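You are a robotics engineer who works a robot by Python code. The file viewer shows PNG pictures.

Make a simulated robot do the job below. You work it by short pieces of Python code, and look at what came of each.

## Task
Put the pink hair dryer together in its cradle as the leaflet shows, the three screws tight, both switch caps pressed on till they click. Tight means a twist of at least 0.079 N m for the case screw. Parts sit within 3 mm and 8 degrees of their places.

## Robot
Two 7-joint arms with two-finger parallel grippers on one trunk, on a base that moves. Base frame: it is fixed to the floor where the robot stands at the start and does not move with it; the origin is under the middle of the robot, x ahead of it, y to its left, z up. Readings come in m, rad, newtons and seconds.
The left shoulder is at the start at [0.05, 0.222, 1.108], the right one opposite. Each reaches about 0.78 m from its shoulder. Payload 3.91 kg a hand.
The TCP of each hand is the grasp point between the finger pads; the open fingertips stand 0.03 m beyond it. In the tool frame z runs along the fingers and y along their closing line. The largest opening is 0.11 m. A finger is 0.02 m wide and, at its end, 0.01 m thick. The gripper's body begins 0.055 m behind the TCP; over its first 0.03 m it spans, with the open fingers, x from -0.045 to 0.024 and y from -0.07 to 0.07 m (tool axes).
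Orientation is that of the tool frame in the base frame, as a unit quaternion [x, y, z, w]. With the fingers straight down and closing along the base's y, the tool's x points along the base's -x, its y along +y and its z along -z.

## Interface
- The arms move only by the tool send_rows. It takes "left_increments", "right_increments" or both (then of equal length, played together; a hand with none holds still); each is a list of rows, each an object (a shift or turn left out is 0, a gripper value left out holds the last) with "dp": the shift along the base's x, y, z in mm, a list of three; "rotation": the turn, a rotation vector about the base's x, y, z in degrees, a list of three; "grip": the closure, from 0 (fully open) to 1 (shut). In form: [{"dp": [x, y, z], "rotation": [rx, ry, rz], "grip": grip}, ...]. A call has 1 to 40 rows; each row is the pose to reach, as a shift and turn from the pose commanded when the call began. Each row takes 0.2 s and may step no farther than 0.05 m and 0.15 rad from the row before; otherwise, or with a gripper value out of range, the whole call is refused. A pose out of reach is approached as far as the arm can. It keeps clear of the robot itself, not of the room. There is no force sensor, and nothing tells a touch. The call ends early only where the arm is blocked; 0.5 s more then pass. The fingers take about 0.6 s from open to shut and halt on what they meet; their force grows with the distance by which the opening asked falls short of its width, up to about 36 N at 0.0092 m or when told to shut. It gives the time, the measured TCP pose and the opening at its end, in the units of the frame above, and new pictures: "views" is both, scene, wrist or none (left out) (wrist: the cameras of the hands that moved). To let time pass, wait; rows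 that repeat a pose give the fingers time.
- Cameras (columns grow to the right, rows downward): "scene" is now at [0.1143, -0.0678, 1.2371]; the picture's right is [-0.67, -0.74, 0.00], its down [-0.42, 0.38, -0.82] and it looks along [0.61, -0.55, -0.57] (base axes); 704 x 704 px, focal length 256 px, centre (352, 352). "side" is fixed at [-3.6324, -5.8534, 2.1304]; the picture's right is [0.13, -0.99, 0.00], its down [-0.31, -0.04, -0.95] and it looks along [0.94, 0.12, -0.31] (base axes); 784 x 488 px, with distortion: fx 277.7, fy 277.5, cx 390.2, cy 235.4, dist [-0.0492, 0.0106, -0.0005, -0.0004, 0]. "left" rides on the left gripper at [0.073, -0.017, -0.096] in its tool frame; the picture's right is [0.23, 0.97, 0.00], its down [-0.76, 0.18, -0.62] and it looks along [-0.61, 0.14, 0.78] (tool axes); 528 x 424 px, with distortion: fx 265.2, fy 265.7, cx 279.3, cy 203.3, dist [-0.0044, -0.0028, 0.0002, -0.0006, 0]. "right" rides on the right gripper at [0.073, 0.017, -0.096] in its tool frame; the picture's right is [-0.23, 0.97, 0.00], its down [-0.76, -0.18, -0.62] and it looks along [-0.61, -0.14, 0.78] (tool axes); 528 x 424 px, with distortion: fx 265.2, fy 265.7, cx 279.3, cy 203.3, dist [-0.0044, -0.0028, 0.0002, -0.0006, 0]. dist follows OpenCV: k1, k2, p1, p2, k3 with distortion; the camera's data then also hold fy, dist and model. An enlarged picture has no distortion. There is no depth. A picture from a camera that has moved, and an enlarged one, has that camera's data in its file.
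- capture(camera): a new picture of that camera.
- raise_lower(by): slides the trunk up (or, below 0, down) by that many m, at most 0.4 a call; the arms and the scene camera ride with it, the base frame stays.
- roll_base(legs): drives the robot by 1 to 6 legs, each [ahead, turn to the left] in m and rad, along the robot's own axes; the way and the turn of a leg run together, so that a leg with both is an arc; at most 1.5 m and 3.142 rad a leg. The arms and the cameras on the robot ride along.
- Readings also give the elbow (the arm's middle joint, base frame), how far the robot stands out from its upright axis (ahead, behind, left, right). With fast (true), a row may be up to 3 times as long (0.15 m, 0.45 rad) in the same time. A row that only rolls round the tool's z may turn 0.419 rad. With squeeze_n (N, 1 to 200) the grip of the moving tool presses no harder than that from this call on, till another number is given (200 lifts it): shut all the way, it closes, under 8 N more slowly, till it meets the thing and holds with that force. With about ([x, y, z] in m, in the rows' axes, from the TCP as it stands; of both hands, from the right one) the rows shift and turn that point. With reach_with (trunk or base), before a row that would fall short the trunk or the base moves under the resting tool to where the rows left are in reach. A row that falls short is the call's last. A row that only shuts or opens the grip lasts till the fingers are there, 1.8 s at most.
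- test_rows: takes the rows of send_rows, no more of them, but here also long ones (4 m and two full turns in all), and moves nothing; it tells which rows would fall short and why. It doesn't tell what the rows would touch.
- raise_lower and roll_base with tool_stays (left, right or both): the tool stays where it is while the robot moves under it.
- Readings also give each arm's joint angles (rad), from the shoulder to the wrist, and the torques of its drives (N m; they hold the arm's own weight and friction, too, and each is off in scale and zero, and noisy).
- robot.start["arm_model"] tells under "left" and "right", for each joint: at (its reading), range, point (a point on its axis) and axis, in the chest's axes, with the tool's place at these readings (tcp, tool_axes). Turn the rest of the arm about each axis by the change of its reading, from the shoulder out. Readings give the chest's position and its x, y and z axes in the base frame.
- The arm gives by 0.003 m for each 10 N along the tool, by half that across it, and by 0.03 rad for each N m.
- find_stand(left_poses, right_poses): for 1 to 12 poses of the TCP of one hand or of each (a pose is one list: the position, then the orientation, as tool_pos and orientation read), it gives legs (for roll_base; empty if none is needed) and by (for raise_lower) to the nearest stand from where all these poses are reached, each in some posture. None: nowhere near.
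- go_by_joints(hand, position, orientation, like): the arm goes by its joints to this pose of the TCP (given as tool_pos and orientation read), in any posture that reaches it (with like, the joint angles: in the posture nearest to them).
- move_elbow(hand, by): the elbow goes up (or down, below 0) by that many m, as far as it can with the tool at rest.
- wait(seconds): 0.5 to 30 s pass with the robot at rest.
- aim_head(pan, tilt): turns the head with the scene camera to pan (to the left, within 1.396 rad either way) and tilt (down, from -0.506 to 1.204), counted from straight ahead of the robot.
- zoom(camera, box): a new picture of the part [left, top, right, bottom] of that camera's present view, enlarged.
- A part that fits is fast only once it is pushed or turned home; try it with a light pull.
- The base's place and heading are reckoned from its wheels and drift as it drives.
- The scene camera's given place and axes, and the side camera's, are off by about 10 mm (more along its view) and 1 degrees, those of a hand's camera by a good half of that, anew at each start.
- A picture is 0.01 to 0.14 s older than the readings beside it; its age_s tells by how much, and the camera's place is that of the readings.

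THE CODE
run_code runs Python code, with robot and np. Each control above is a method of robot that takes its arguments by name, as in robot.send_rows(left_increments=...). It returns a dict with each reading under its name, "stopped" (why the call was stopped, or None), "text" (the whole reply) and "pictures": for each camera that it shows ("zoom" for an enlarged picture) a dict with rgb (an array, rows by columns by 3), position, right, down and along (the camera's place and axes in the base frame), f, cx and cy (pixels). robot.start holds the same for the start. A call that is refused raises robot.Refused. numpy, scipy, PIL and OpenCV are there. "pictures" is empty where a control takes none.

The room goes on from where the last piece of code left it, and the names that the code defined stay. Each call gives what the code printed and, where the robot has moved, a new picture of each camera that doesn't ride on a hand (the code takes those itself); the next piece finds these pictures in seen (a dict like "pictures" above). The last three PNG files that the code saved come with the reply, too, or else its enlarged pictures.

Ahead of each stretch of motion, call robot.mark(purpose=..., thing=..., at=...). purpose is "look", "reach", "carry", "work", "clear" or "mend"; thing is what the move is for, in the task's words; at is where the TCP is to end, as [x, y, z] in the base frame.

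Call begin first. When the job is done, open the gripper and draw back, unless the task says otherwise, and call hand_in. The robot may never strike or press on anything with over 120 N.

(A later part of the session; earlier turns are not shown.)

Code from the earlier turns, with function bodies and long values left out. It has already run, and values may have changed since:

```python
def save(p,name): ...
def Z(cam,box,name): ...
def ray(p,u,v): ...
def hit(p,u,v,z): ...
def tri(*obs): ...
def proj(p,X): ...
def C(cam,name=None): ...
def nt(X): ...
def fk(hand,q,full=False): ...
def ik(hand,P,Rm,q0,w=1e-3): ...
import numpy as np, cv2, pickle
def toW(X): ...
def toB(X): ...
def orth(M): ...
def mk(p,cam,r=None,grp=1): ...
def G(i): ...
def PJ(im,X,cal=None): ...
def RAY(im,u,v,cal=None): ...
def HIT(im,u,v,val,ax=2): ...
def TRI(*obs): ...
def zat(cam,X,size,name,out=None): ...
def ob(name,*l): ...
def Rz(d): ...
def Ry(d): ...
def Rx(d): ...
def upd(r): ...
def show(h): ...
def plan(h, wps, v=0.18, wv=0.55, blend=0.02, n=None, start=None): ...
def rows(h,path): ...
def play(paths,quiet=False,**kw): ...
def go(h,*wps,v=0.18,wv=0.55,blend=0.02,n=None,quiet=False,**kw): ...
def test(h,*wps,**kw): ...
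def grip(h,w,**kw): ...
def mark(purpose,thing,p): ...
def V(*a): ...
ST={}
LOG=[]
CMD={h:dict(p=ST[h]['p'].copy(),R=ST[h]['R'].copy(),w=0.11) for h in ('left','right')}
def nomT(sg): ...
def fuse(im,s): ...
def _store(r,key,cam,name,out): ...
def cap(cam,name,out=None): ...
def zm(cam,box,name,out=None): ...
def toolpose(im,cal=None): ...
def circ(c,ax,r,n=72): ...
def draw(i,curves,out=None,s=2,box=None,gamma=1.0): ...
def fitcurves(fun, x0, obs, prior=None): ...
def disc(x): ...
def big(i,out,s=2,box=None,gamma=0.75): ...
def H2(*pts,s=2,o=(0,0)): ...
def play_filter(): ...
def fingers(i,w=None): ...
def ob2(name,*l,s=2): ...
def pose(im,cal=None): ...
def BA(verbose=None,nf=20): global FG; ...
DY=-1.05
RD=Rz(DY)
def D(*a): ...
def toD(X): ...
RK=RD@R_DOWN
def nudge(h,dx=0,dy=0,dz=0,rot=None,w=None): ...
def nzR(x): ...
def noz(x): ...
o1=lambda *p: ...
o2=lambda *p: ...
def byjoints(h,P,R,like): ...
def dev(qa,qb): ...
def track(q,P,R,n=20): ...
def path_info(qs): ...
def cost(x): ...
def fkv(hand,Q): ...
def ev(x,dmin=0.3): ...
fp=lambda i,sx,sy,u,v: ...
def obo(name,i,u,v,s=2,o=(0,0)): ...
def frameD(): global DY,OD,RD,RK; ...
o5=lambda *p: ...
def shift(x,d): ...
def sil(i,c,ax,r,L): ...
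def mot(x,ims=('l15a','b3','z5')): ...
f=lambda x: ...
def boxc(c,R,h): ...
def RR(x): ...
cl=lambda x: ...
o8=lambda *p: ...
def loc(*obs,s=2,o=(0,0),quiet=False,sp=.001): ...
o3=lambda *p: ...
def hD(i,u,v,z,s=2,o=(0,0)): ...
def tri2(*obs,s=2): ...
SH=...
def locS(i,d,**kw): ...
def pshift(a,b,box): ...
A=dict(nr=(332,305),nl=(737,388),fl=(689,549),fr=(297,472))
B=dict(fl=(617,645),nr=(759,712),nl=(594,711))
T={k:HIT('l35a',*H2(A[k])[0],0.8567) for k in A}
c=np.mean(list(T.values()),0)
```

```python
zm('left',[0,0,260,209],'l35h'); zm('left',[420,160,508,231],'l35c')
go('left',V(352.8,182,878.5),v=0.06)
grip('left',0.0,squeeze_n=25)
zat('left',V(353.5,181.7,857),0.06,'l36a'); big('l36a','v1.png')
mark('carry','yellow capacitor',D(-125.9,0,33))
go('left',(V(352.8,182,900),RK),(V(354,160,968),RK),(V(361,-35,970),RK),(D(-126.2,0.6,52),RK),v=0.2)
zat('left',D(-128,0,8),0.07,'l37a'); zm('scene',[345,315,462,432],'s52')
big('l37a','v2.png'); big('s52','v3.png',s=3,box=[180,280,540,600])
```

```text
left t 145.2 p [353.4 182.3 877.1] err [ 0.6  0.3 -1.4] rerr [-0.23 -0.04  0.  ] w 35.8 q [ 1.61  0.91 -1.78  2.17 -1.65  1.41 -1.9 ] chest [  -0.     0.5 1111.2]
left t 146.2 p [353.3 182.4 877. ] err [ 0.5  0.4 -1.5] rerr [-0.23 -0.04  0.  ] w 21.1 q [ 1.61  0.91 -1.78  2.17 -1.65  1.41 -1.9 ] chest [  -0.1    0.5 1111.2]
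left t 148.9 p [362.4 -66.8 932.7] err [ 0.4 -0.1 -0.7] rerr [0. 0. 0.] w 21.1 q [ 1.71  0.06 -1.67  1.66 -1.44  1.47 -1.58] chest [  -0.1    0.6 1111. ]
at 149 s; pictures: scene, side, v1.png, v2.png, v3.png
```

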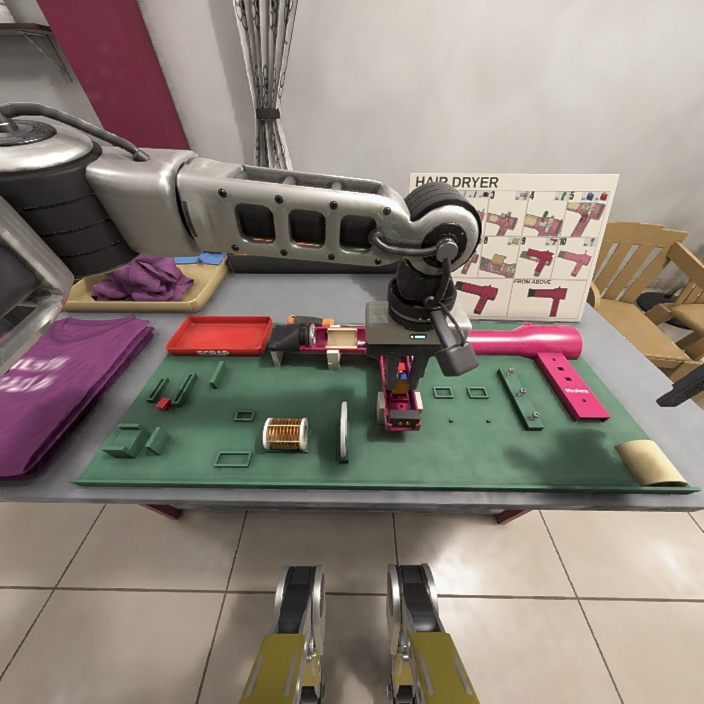

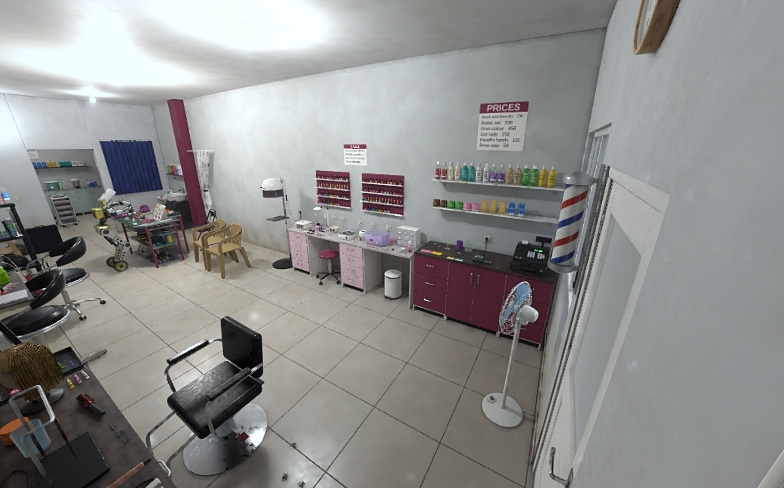

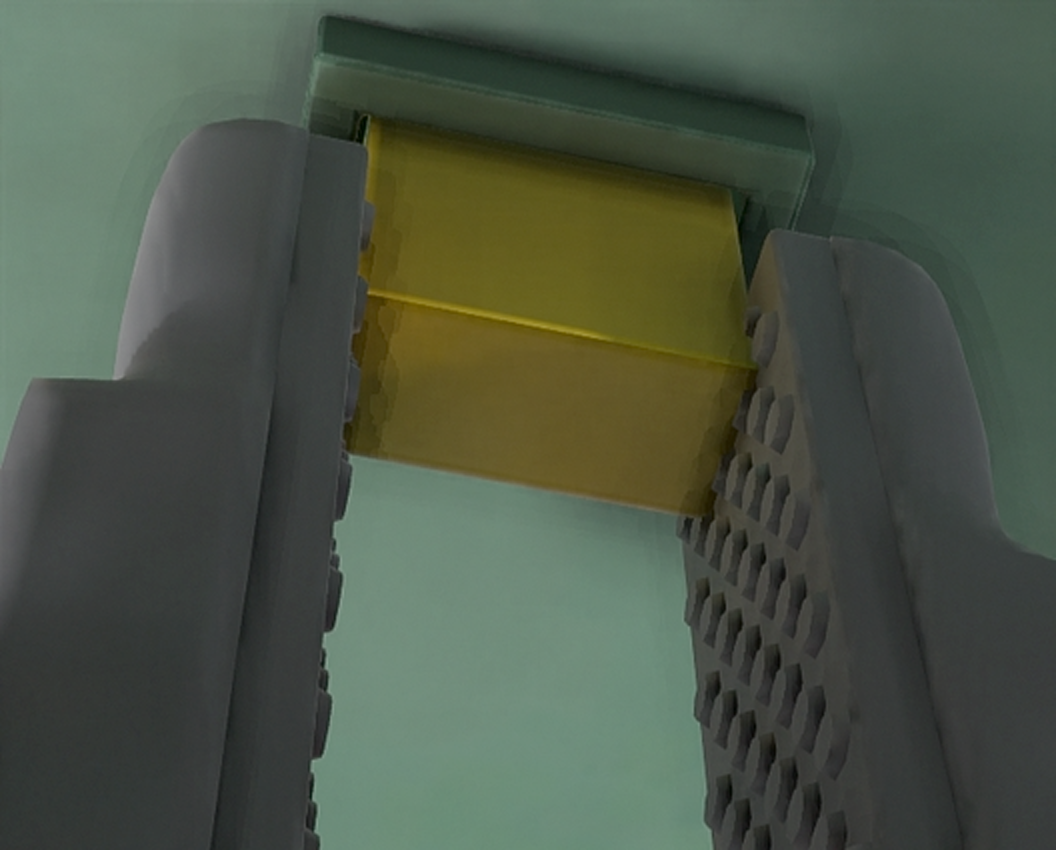

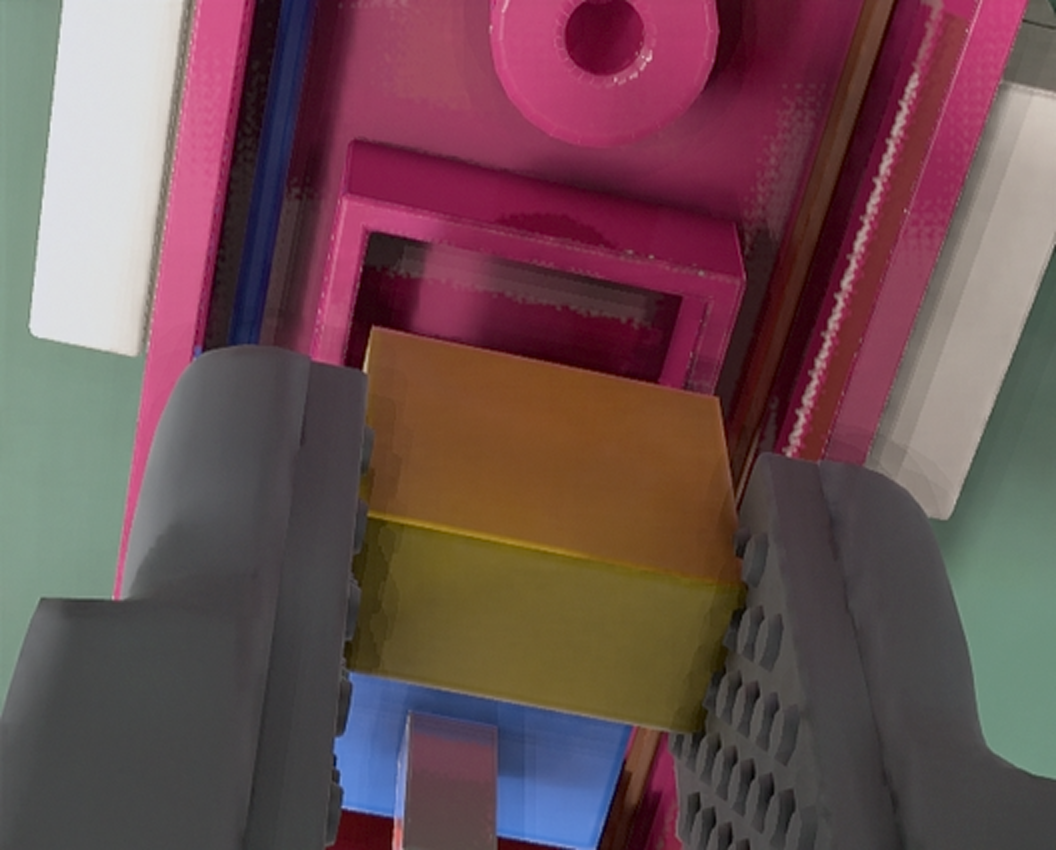

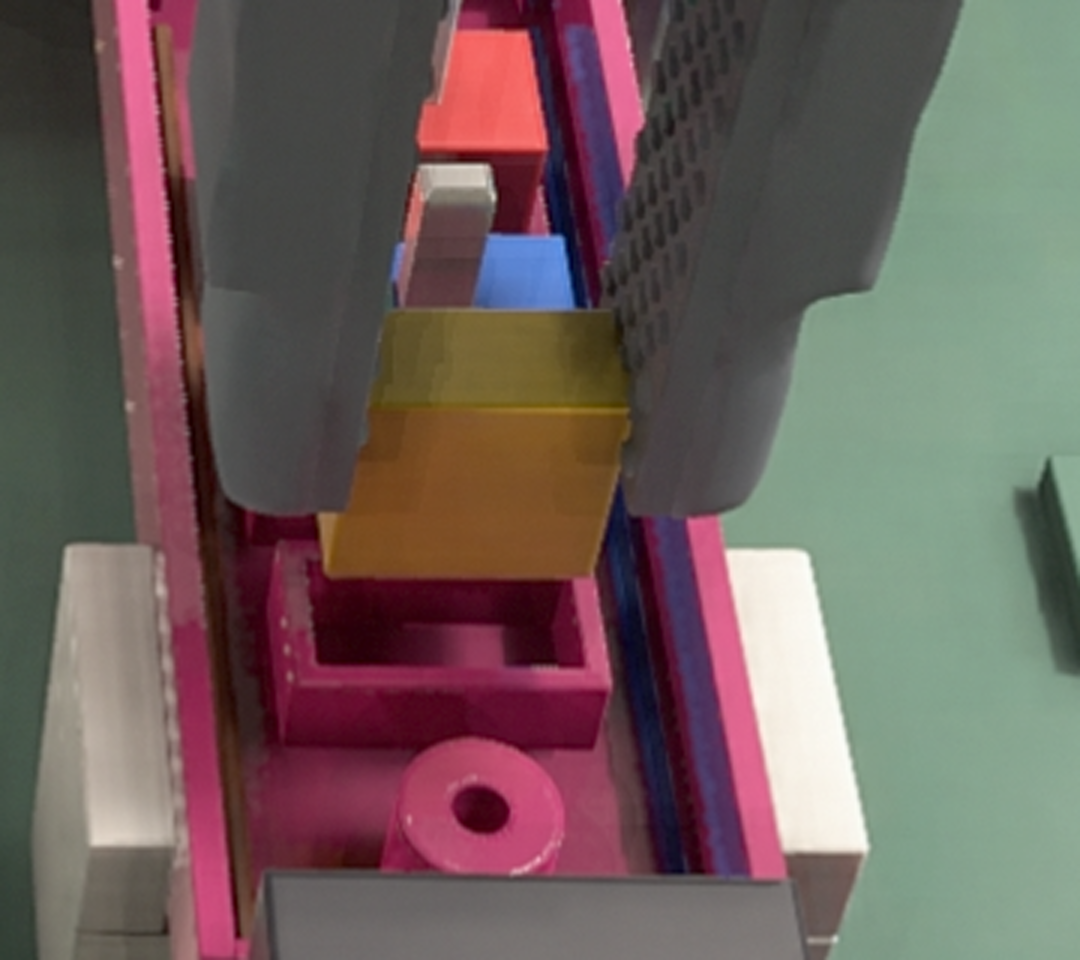

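```python
SH.update(boss2=(-147.9,0,0),boss1=(-56.2,0,0))
locS('l37a',dict(boss2=(604,35),yo_nr=(343,194),yo_nl=(741,280),yi_nr=(368,232),yi_nl=(707,300)))
oo=(180,280)
locS('s52',dict(boss2=(481,808),yo_nl=(292,683),yo_nr=(611,687),yi_nl=(318,665),yi_nr=(584,668),yo_fl=(281,541)),s=3,o=oo)
x=fitcurves(cl,np.r_[D(-126,0,31)*1e3,DY,0,0,5,11,24.],[('l37a',6,H2((373,325))),('l37a',7,H2((719,396))),('l37a',3,H2((743,586))),('l37a',8,H2((380,517),(560,550),(380,675),(660,727))),('l37a',0,H2((700,734))),
 ('s52',7,o3((326,577))),('s52',6,o3((594,578))),('s52',2,o3((629,409))),('s52',8,o3((400,309),(600,310),(400,406)))],prior=[5,5,5,2,1,1,.2,.2,.3])
print(x.round(2)); cs=cl(x); print('top',toD(V(*x[:3])).round(2),'bottom',toD(np.mean(cs[4:8],0)).round(2)); print([toD(c).round(1).tolist() for c in cs[4:8]])
yp=[np.array([D(*SH[k]) for k in ('yi_fl','yi_fr','yi_nr','yi_nl','yi_fl')]),np.array([D(*SH[k]) for k in ('yo_fl','yo_fr','yo_nr','yo_nl','yo_fl')])]
draw('l37a',cs[8:]+yp,'v1.png',s=3,box=[140,50,400,400],gamma=0.7)
```

```text
adj [ 0.01 -0.02 -0.  ] [1.5  0.12 1.36] res [-0.5  0.5 -0.8 -0.2  1.7 -0.1  0.2 -0.5 -0.6  0.6]
tool in D [-124.71    0.73   52.04] cmd [-126.2    0.6   52. ]
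adj [ 0. -0.  0.] [0.34 0.18 0.35] res [ 0.  -0.1  0.5  0.5  0.6  0.1 -0.2 -0.2 -0.1 -0.4 -0.9  0. ]
res [ 0.   0.2 -0.8 -0.5  1.4  0.4 -0.2  0.6 -0.2  0.1 -0.5 -0.1  0.   0.1 -1.8  0.3  2.4  0.1  0.1  0.2 -0.6  0.2  0.1 -0.1  0.2  0.5 -0.6 -0.2 -0.2 -1.1]
sd [0.3  0.14 0.48 0.36 0.41 0.45 0.06 0.08 0.3 ]
[362.96 -66.8  911.77  -0.78   0.45  -0.55   4.95  10.97  23.67]
top [-125.2     0.54   30.37] bottom [-124.97    0.73    6.7 ]
[[-120.1, 11.7, 6.8], [-119.9, -10.2, 6.7], [-129.8, -10.3, 6.6], [-130.0, 11.7, 6.7]]
at 149 s; pictures: v1.png
```

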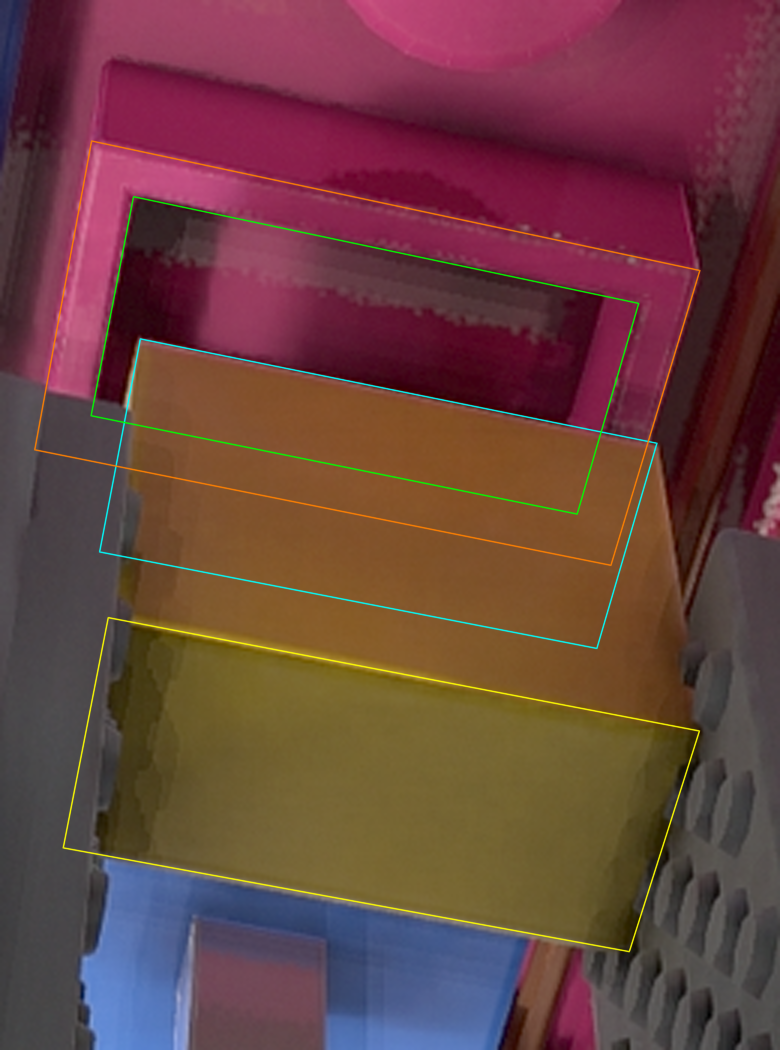

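```python
go('left',nudge('left',dx=-1.1,dy=-0.75,dz=-9.6),v=0.016)
zat('left',D(-128,0,4),0.07,'l38a'); zm('scene',[345,315,462,432],'s53')
big('l38a','v2.png'); big('s53','v3.png',s=3,box=[180,280,540,600])
```

```text
left t 150.2 p [360.8 -68.2 924.7] err [-0.  -0.7  0.9] rerr [-0.02  0.11  0.  ] w 21.1 q [ 1.69  0.05 -1.68  1.66 -1.46  1.45 -1.57] chest [  -0.1    0.5 1111. ]
at 150 s; pictures: scene, side, v2.png, v3.png
```

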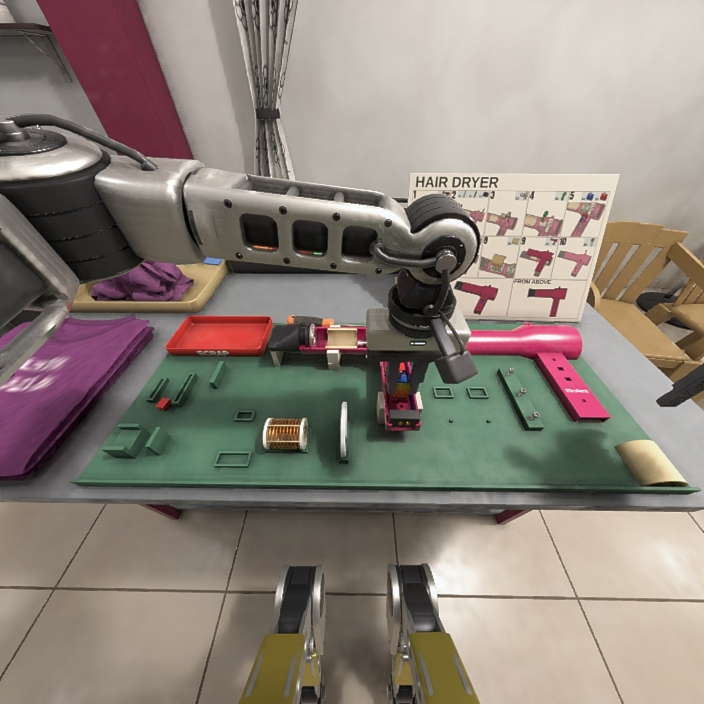

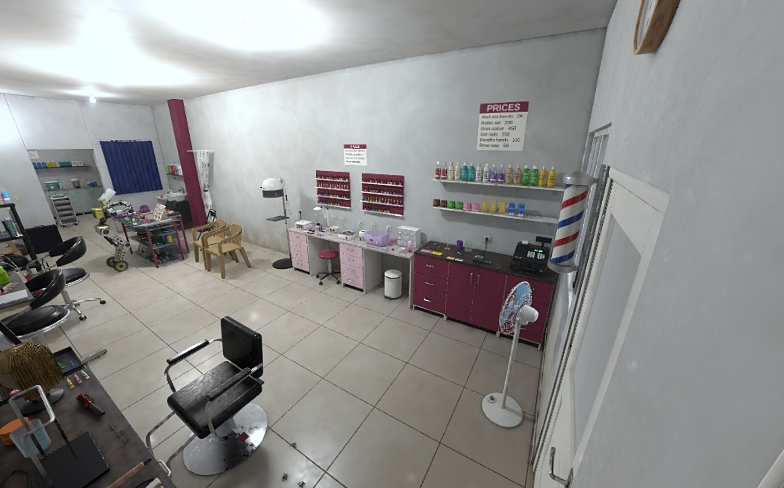

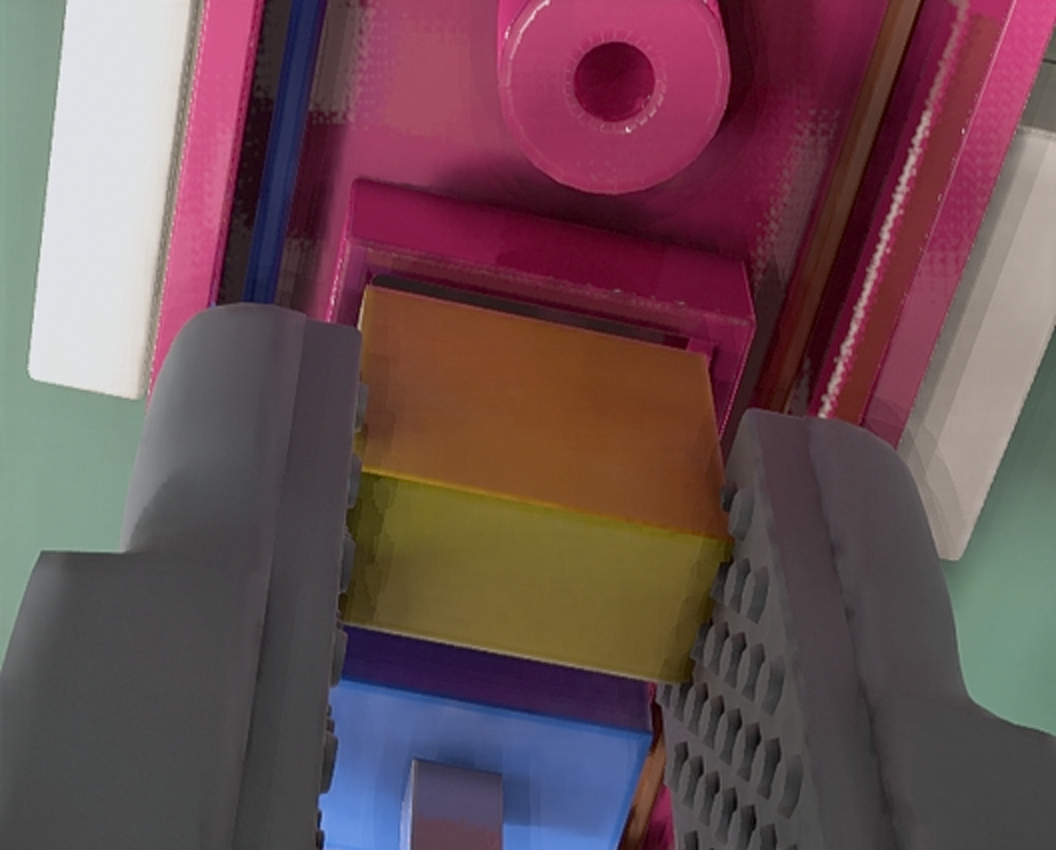

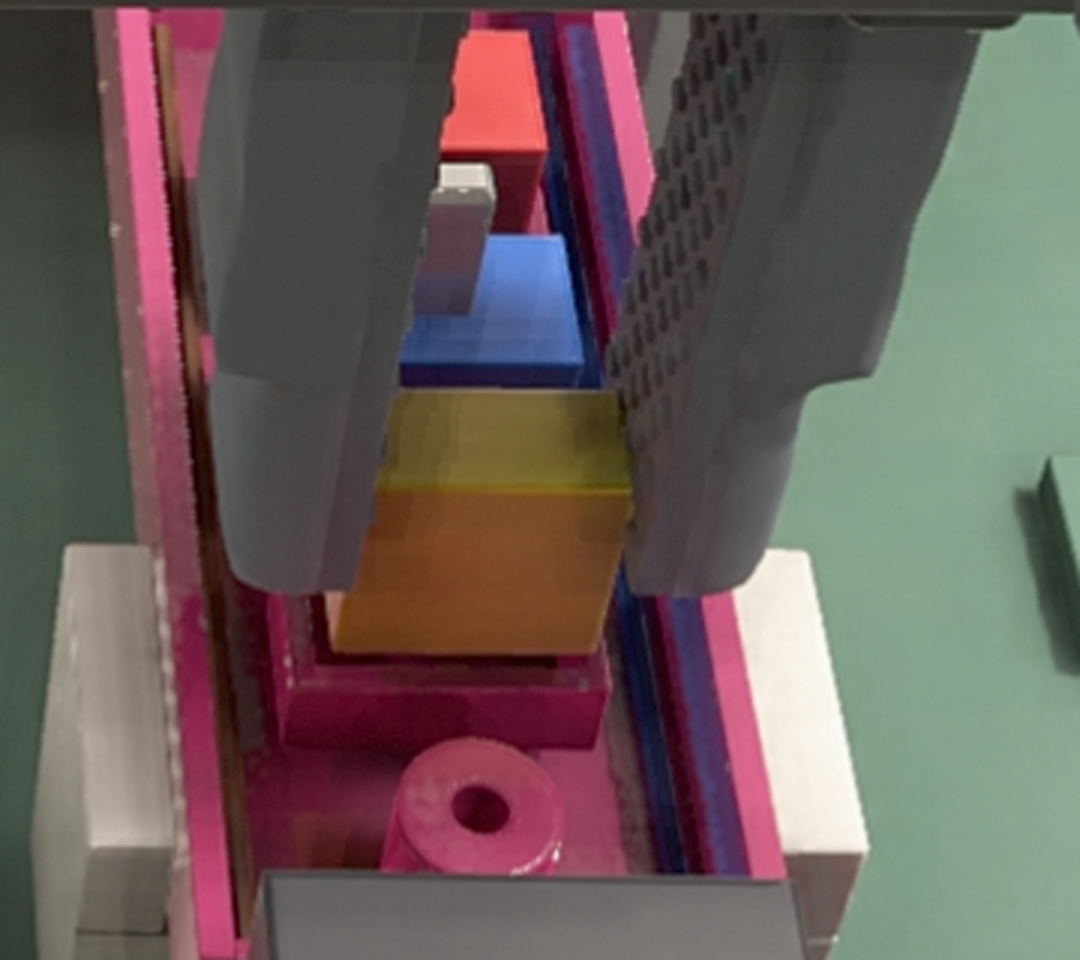

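```python
locS('l38a',dict(boss2=(614,81),yo_nr=(347,236),yo_nl=(752,322),yi_nr=(372,274),yi_nl=(713,344)))
oo=(180,280)
locS('s53',dict(boss2=(480,808),yo_nl=(292,683),yo_nr=(611,687),yi_nl=(318,665),yi_nr=(584,668)),s=3,o=oo)
x=fitcurves(cl,np.r_[D(-126,0,22)*1e3,DY,0,0,5,11,23.8],[('l38a',6,H2((366,284))),('l38a',7,H2((707,354))),('l38a',3,H2((731,541))),('l38a',8,H2((380,472),(560,508),(380,629),(660,679))),('l38a',0,H2((688,684))),
 ('s53',7,o3((333,653))),('s53',6,o3((597,654))),('s53',2,o3((631,491))),('s53',8,o3((420,390),(600,391),(400,489)))],prior=[5,5,5,2,1,1,.2,.2,.3])
print(x.round(2)); cs=cl(x); print('top',toD(V(*x[:3])).round(2),'bottom',toD(np.mean(cs[4:8],0)).round(2)); print([toD(c).round(1).tolist() for c in cs[4:8]])
```

```text
adj [-0.   -0.01  0.01] [ 0.74 -0.39  0.63] res [-0.8  0.6 -0.8  0.2  1.  -0.1  0.3 -0.2  0.2 -0.2]
tool in D [-126.54   -0.68   44.08] cmd [-127.3    -0.15   42.4 ]
adj [ 0. -0.  0.] [0.3  0.17 0.21] res [ 0.1 -0.   0.2  0.5  0.4  0.1 -0.4 -0.2 -0.3 -0.4]
res [ 0.1  0.  -1.2 -0.6  1.2 -0.1  0.4 -0.3  0.6 -0.1 -0.6  0.  -1.1 -0.3 -1.8 -0.   1.7 -0.6 -0.4 -0.3  0.5 -0.1 -0.1 -0.1  0.1  0.1 -0.1 -0.   0.3 -1.1]
sd [0.32 0.14 0.51 0.37 0.42 0.45 0.06 0.08 0.3 ]
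[361.67 -67.98 902.81  -1.05   0.14  -0.06   4.99  11.06  23.48]
top [-126.46   -0.66   21.41] bottom [-126.44   -0.61   -2.07]
[[-121.5, 10.5, -2.0], [-121.4, -11.7, -2.1], [-131.4, -11.7, -2.1], [-131.5, 10.4, -2.0]]
at 150 s; pictures: none, as the robot has not moved
```

```python
go('left',nudge('left',dx=0.5,dy=0.6,dz=-1.0),nudge('left',dx=0.5,dy=0.62,dz=-5.5),v=0.006,blend=0.0005); print(ST['left']['tq'])
zat('left',D(-128,0,0),0.07,'l39a'); zm('scene',[345,315,462,432],'s54')
big('l39a','v2.png'); big('s54','v3.png',s=3,box=[180,280,540,600])
```

```text
left t 152.0 p [361.  -67.7 917.6] err [-0.4 -0.9 -0.7] rerr [0. 0. 0.] w 21.1 q [ 1.68  0.06 -1.69  1.66 -1.47  1.44 -1.57] chest [  -0.     0.5 1111. ]
[11.43  0.09  5.8  -0.99  0.08  0.05 -0.11]
at 152 s; pictures: scene, side, v2.png, v3.png
```

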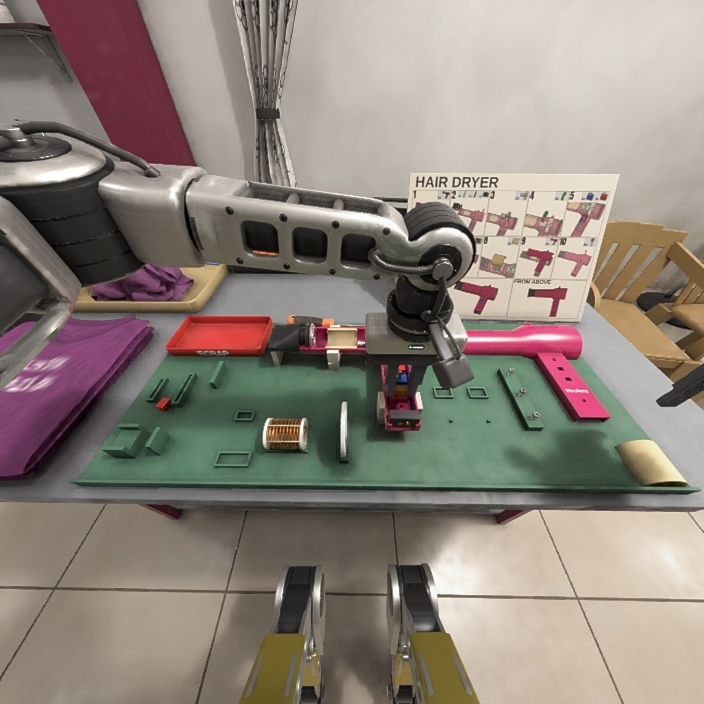

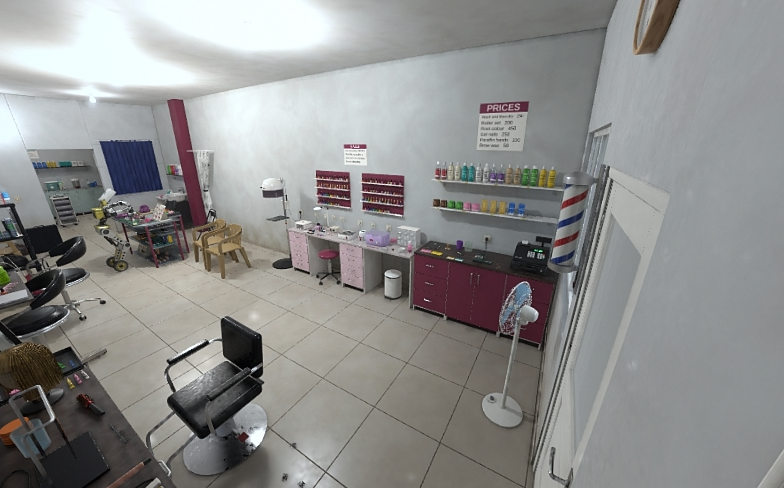

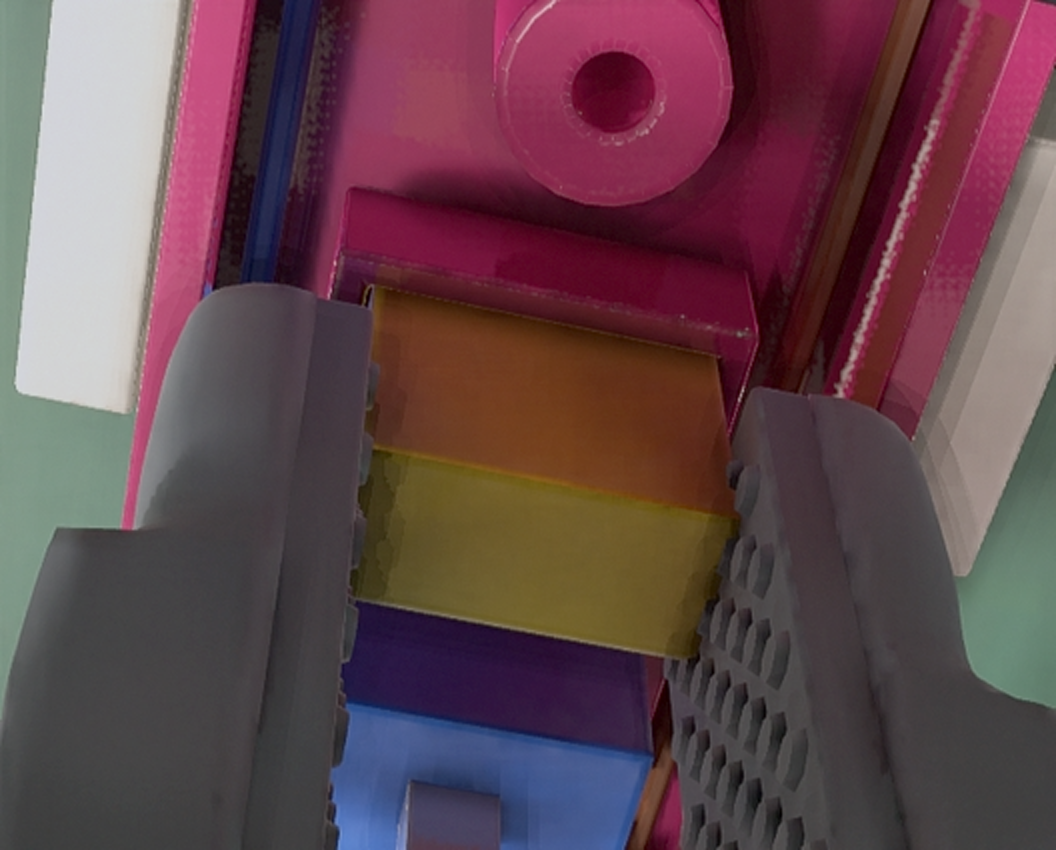

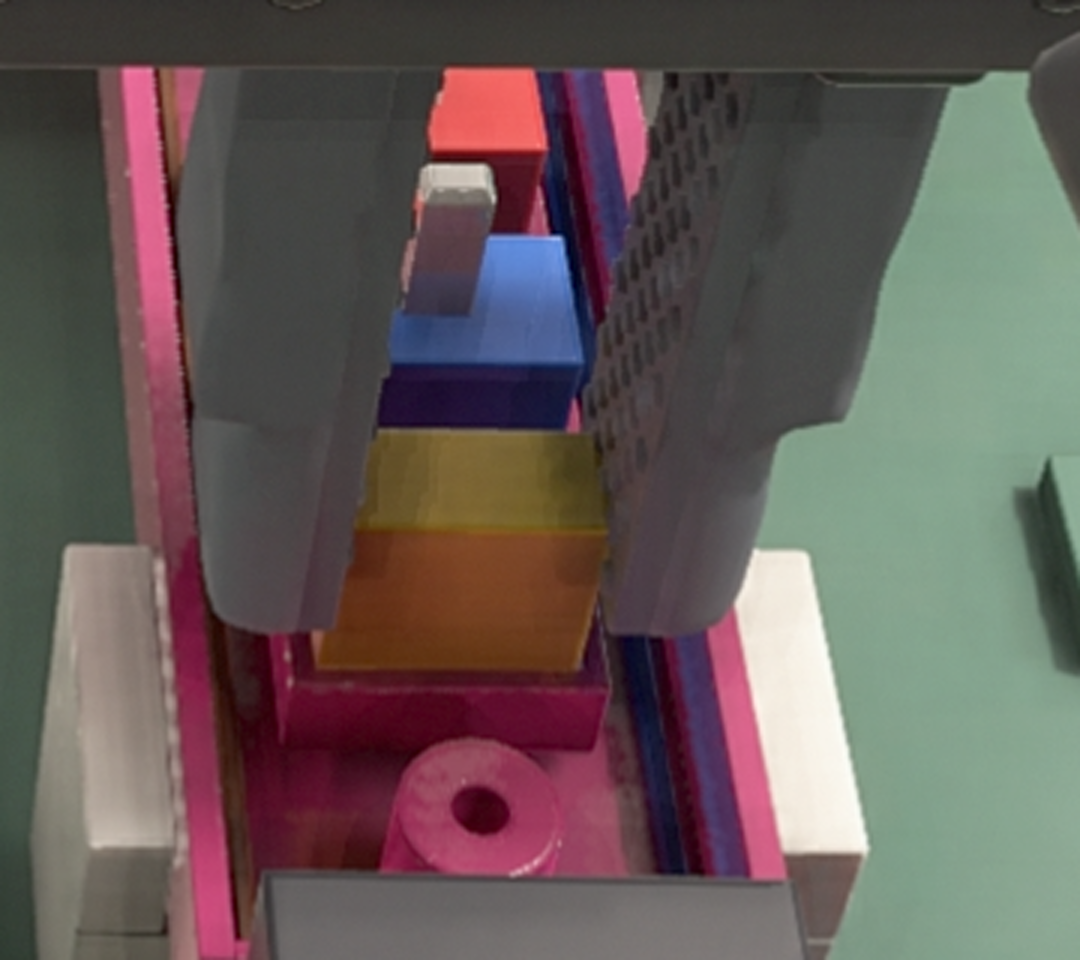

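```python
mark('work','yellow capacitor',CMD['left']['p']+V(0,0,-5))
go('left',nudge('left',dz=-10.2),v=0.011); print(ST['left']['tq'])
zm('scene',[345,315,462,432],'s55')
go('left',nudge('left',dz=8.4),v=0.012); print(ST['left']['tq'])
zm('scene',[345,315,462,432],'s56')
print('cap',pshift('s55','s56',[305,440,372,490]),'shell',pshift('s55','s56',[290,520,390,580]))
big('s55','v2.png',s=3,box=[180,280,540,600]);big('s56','v3.png',s=3,box=[180,280,540,600])
```

```text
left t 153.6 p [361.5 -67.6 914.5] err [ 0.2 -0.7  6.4] rerr [0. 0. 0.] w 21.1 q [ 1.67  0.05 -1.7   1.66 -1.48  1.44 -1.57] chest [  -0.7    0.8 1111.1]
[ 7.48 -0.72  2.49 -0.72 -0.23 -0.43 -0.07]
left t 155.1 p [361.8 -66.5 917.2] err [0.5 0.4 0.7] rerr [-0.02  0.11  0.  ] w 21.1 q [ 1.68  0.06 -1.7   1.66 -1.47  1.44 -1.57] chest [  -0.1    0.5 1111. ]
[11.72  0.63  5.7  -0.76  0.05  0.03 -0.08]
cap (array([-0.96, -7.06], dtype=float32), 0.983) shell (array([-1.76,  0.57], dtype=float32), 0.977)
at 155 s; pictures: scene, side, v2.png, v3.png
```

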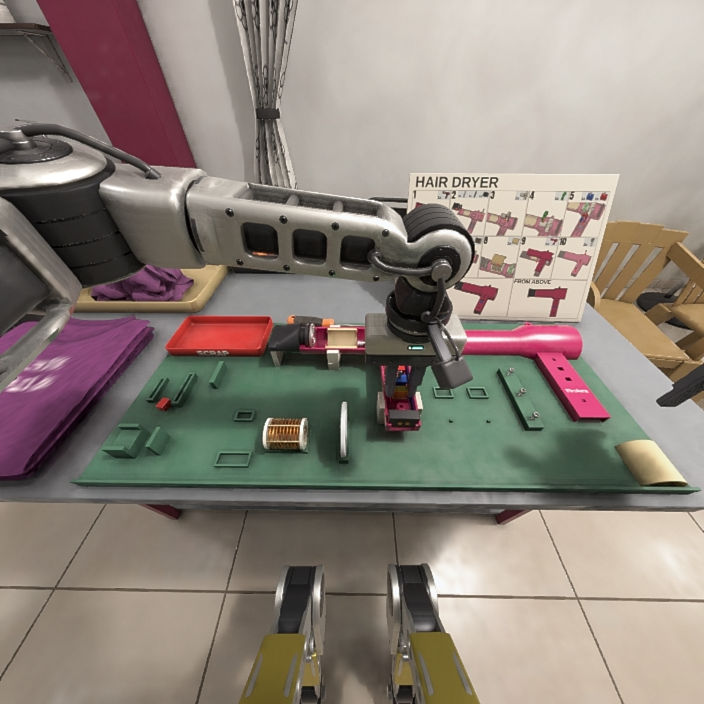

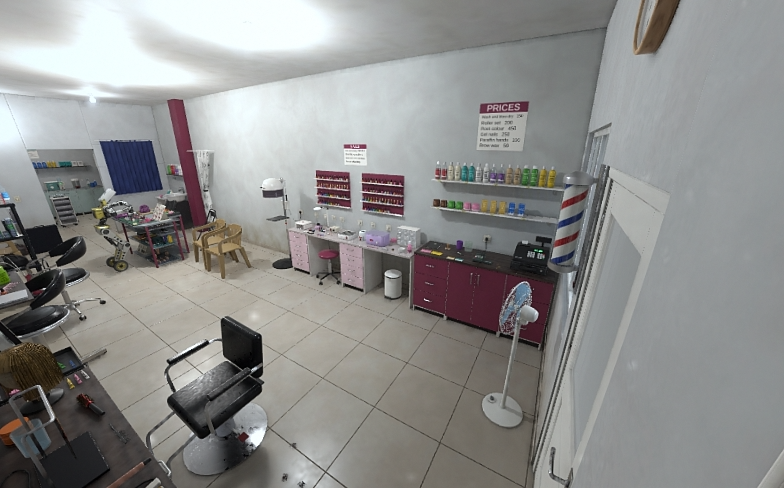

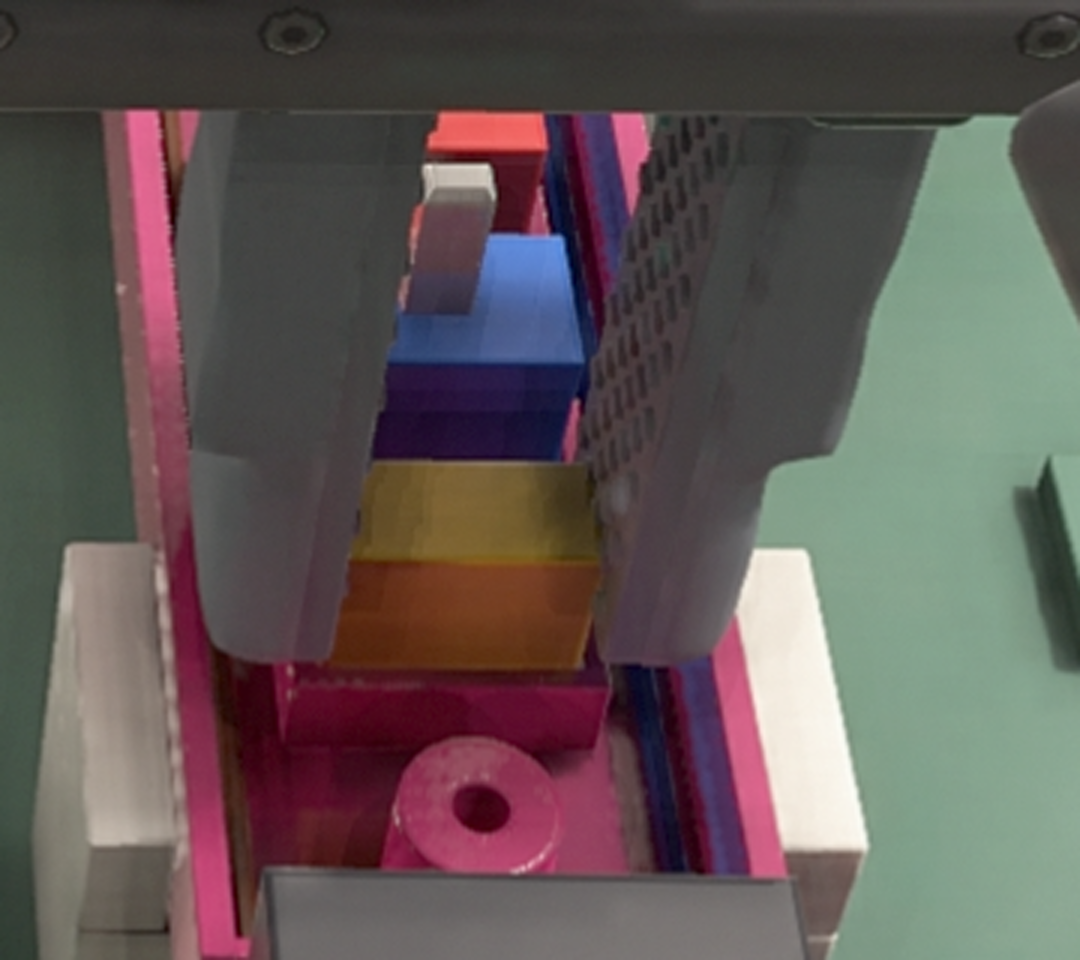

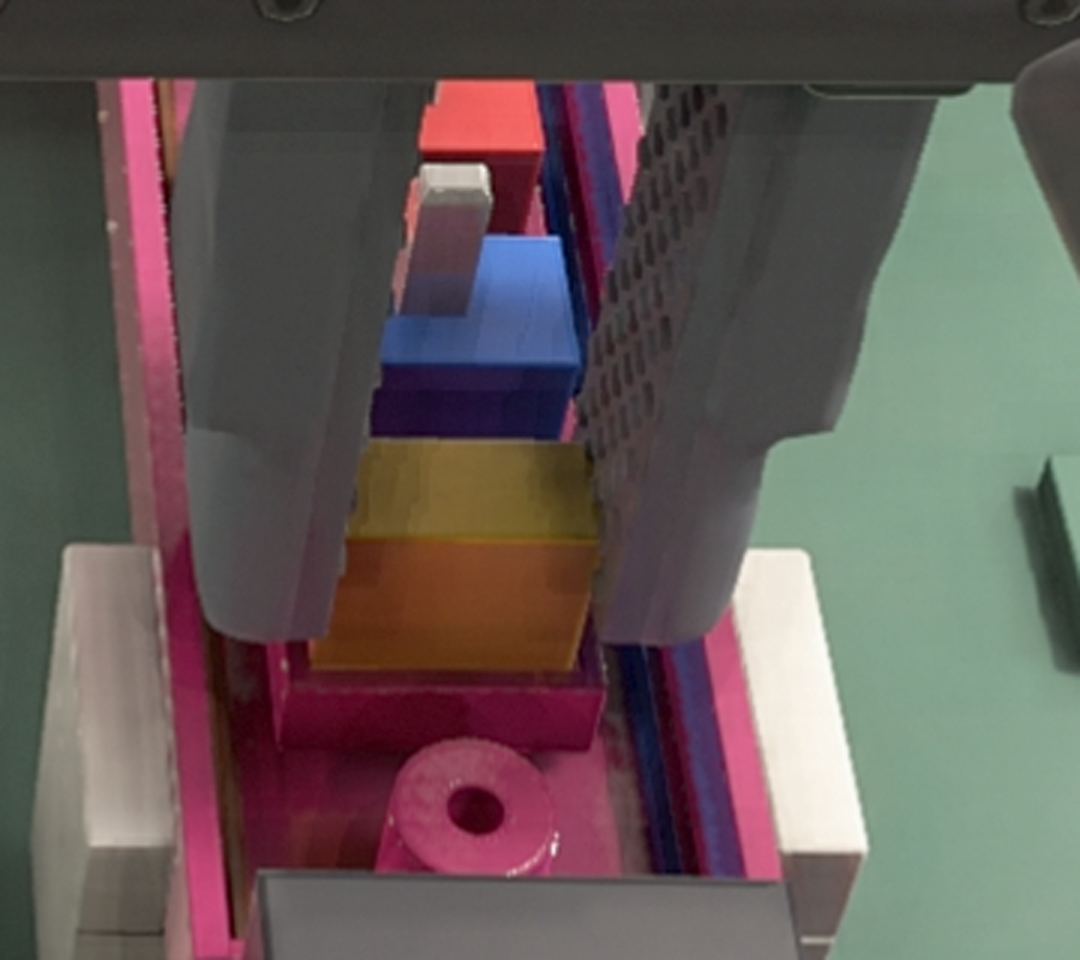

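```python
oo=(180,280)
def hX(i,u,v,dx,s=2,o=(0,0)):
    o_,d=RAY(i,*H2((u,v),s=s,o=o)[0]); a=toD(o_); b=RD.T@d; t=(dx-a[0])/b[0]; return (a+t*b).round(2)
def hY(i,u,v,dy,s=2,o=(0,0)):
    o_,d=RAY(i,*H2((u,v),s=s,o=o)[0]); a=toD(o_); b=RD.T@d; t=(dy-a[1])/b[1]; return (a+t*b).round(2)
locS('s55',dict(boss2=(481,807),yo_nl=(292,682),yo_nr=(611,686)),s=3,o=oo)
print(hX('s55',480,560,-130.95,3,oo),hX('s55',480,461,-120.95,3,oo),'blue',hX('s55',500,363,-110.1,3,oo),hX('s55',520,236,-96.1,3,oo))
print('pocket base',hX('s55',480,746,-133.25,3,oo))
for l in LOG[-40:]:
    d=dict(x.split(': ',1) for x in l.split('\n') if ': ' in x)
    print(d['time_s'],(toD(toW(eval(d['right_tool_pos'])))).round(1),d['right_width'],d['right_joint torques'][:28],'|',(toD(toW(eval(d['left_tool_pos'])))).round(1))
```

```text
adj [ 0. -0.  0.] [0.29 0.07 0.13] res [-0.3 -0.3  0.2  0.3  0.2 -0.1]
[-130.95   -0.67   10.52] [-120.95   -1.86   10.67] blue [-110.1    -4.98   10.08] [-96.1   -8.47  10.18]
pocket base [-133.25   -3.62  -13.66]
96.2 [-91.6 -86.3  34.1] 0.0398 [11.63, -0.89, 5.31, -0.6, 0 | [-195.8  242.8   68.4]
97.6 [-89.9 -86.4  -4.8] 0.0369 [11.79, 0.0, 5.39, -0.27, -0 | [-195.8  242.8   68.4]
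98.6 [-90.  -86.4  -4.8] 0.023 [11.76, -0.3, 5.49, -0.32, 0 | [-195.8  242.8   68.4]
100.6 [-78.2  -0.2  49. ] 0.023 [12.64, -0.16, 5.66, -0.97,  | [-195.8  242.7   68.4]
102.3 [-79.9   0.1  37.7] 0.023 [12.56, -0.44, 5.57, -0.92,  | [-195.8  242.7   68.4]
103.7 [-79.6   0.8  32.1] 0.023 [7.73, -1.26, 2.18, -0.74, - | [-196.4  243.4   68.3]
105.1 [-80.    0.2  33.6] 0.023 [14.4, 0.62, 6.36, -0.75, -0 | [-195.3  243.1   68.6]
105.9 [-80.3   0.6  32.2] 0.023 [12.58, 0.32, 5.12, -0.78, - | [-195.7  243.    68.6]
106.4 [-79.   -0.7  31.2] 0.0319 [12.49, -0.61, 5.67, -1.27,  | [-195.5  243.1   68.4]
108.6 [ -90.8 -146.3   26.2] 0.0382 [10.58, -1.15, 5.33, -0.45,  | [-195.5  243.1   68.5]
109.7 [ -90.9 -146.7   -3.1] 0.0362 [10.68, -1.09, 5.25, -0.28,  | [-195.5  243.    68.5]
110.8 [ -90.9 -146.8   -3.1] 0.0232 [10.76, -0.65, 5.39, -0.31,  | [-195.5  243.1   68.4]
113.3 [-101.9    0.6   49. ] 0.0232 [12.58, 0.01, 5.48, -0.8, 0. | [-195.5  243.1   68.5]
115.0 [-104.8   -0.2   34.9] 0.0232 [12.32, -0.37, 5.27, -0.61,  | [-195.5  243.1   68.4]
116.1 [-104.1    0.3   32.8] 0.0232 [7.47, -0.26, 1.81, -0.71, - | [-196.8  243.8   67.9]
117.3 [-105.2   -0.4   34.6] 0.0232 [13.69, 0.21, 6.34, -1.11, - | [-194.9  242.9   69.1]
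118.2 [-104.8    0.3   33.4] 0.0232 [12.08, -0.14, 4.73, -0.84,  | [-195.3  242.9   69.1]
118.8 [-103.4   -0.7   31.2] 0.0322 [12.85, -0.08, 5.65, -1.0, 0 | [-195.1  242.9   69. ]
122.7 [-211.3 -341.1   64.3] 0.0851 [3.28, -1.89, 5.1, -0.47, 0. | [-195.1  242.9   69. ]
125.1 [-211.3 -341.1   64.4] 0.0851 [3.41, -2.28, 4.84, -0.52, 0 | [-210.1  244.3   -1.9]
125.9 [-211.3 -341.1   64.3] 0.0851 [3.38, -2.19, 4.85, -0.36, 0 | [-210.1  244.3   -1.9]
128.5 [-211.2 -341.1   64.4] 0.0851 [3.28, -2.66, 4.8, -0.5, 0.0 | [-170.2   -0.9   54.9]
129.7 [-211.3 -341.1   64.3] 0.0851 [3.48, -3.14, 4.75, -0.3, 0. | [-169.     0.1   51. ]
131.7 [-211.4 -341.    64.4] 0.0851 [3.25, -2.96, 4.8, -0.39, 0. | [-168.2    0.9   33.7]
132.6 [-211.7 -340.9   64.5] 0.0851 [3.08, -2.8, 4.8, -0.31, 0.0 | [-168.3    0.4   33.5]
133.9 [-211.3 -341.1   64.5] 0.0851 [3.53, -3.38, 4.72, -0.34, 0 | [-170.     0.3   36. ]
135.3 [-211.3 -341.1   64.4] 0.0851 [3.44, -2.95, 4.77, -0.38, 0 | [-169.     0.4   51.1]
137.0 [-211.4 -341.    64.4] 0.0851 [3.25, -3.12, 4.77, -0.4, 0. | [-169.5    0.7   33.4]
138.2 [-211.8 -340.9   64.4] 0.0851 [3.33, -2.96, 4.78, -0.38, 0 | [-169.5    0.5   33.1]
139.7 [-211.3 -341.1   64.5] 0.0851 [3.35, -3.36, 4.76, -0.37, 0 | [-169.9    0.7   36. ]
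141.0 [-211.4 -341.    64.4] 0.0851 [3.25, -2.72, 4.83, -0.37, 0 | [-169.4   -0.4   33.3]
141.5 [-211.4 -341.2   64.4] 0.0851 [3.84, -3.19, 4.8, -0.39, 0. | [-170.2   -0.    31.7]
144.1 [-211.3 -341.1   64.3] 0.0851 [3.17, -3.53, 4.87, -0.4, 0. | [-139.4  247.7   17.8]
145.2 [-211.3 -341.1   64.3] 0.0851 [3.66, -2.63, 4.81, -0.33, 0 | [-140.   249.4   -4.3]
146.2 [-211.3 -341.1   64.3] 0.0851 [3.31, -3.05, 4.82, -0.28, 0 | [-140.2  249.5   -4.4]
148.9 [-211.3 -341.1   64.4] 0.0851 [3.38, -2.47, 4.76, -0.4, 0. | [-125.8    0.6   51.3]
150.2 [-211.3 -341.2   64.3] 0.0851 [3.46, -3.15, 4.8, -0.3, 0.0 | [-127.3   -0.9   43.3]
152.0 [-211.3 -341.1   64.3] 0.0851 [3.41, -2.98, 4.85, -0.37, 0 | [-127.2   -0.4   36.2]
153.6 [-211.7 -340.9   64.5] 0.0851 [3.03, -2.82, 4.73, -0.38, 0 | [-126.6   -0.3   33.1]
155.1 [-211.3 -341.1   64.5] 0.0851 [3.25, -3.16, 4.79, -0.26, 0 | [-126.3    0.8   35.8]
at 155 s; pictures: none, as the robot has not moved
```

```python
go('left',nudge('left',dz=8.5),v=0.02)
zat('left',D(-128,0,4),0.07,'l40a'); zm('scene',[345,315,462,432],'s57')
big('l40a','v2.png'); big('s57','v3.png',s=3,box=[180,280,540,600])
```

```text
left t 156.5 p [361.  -66.7 926. ] err [-0.4  0.1  1. ] rerr [-0.02  0.11  0.  ] w 21.1 q [ 1.69  0.06 -1.68  1.66 -1.46  1.46 -1.57] chest [  -0.1    0.5 1111. ]
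at 157 s; pictures: scene, side, v2.png, v3.png
```

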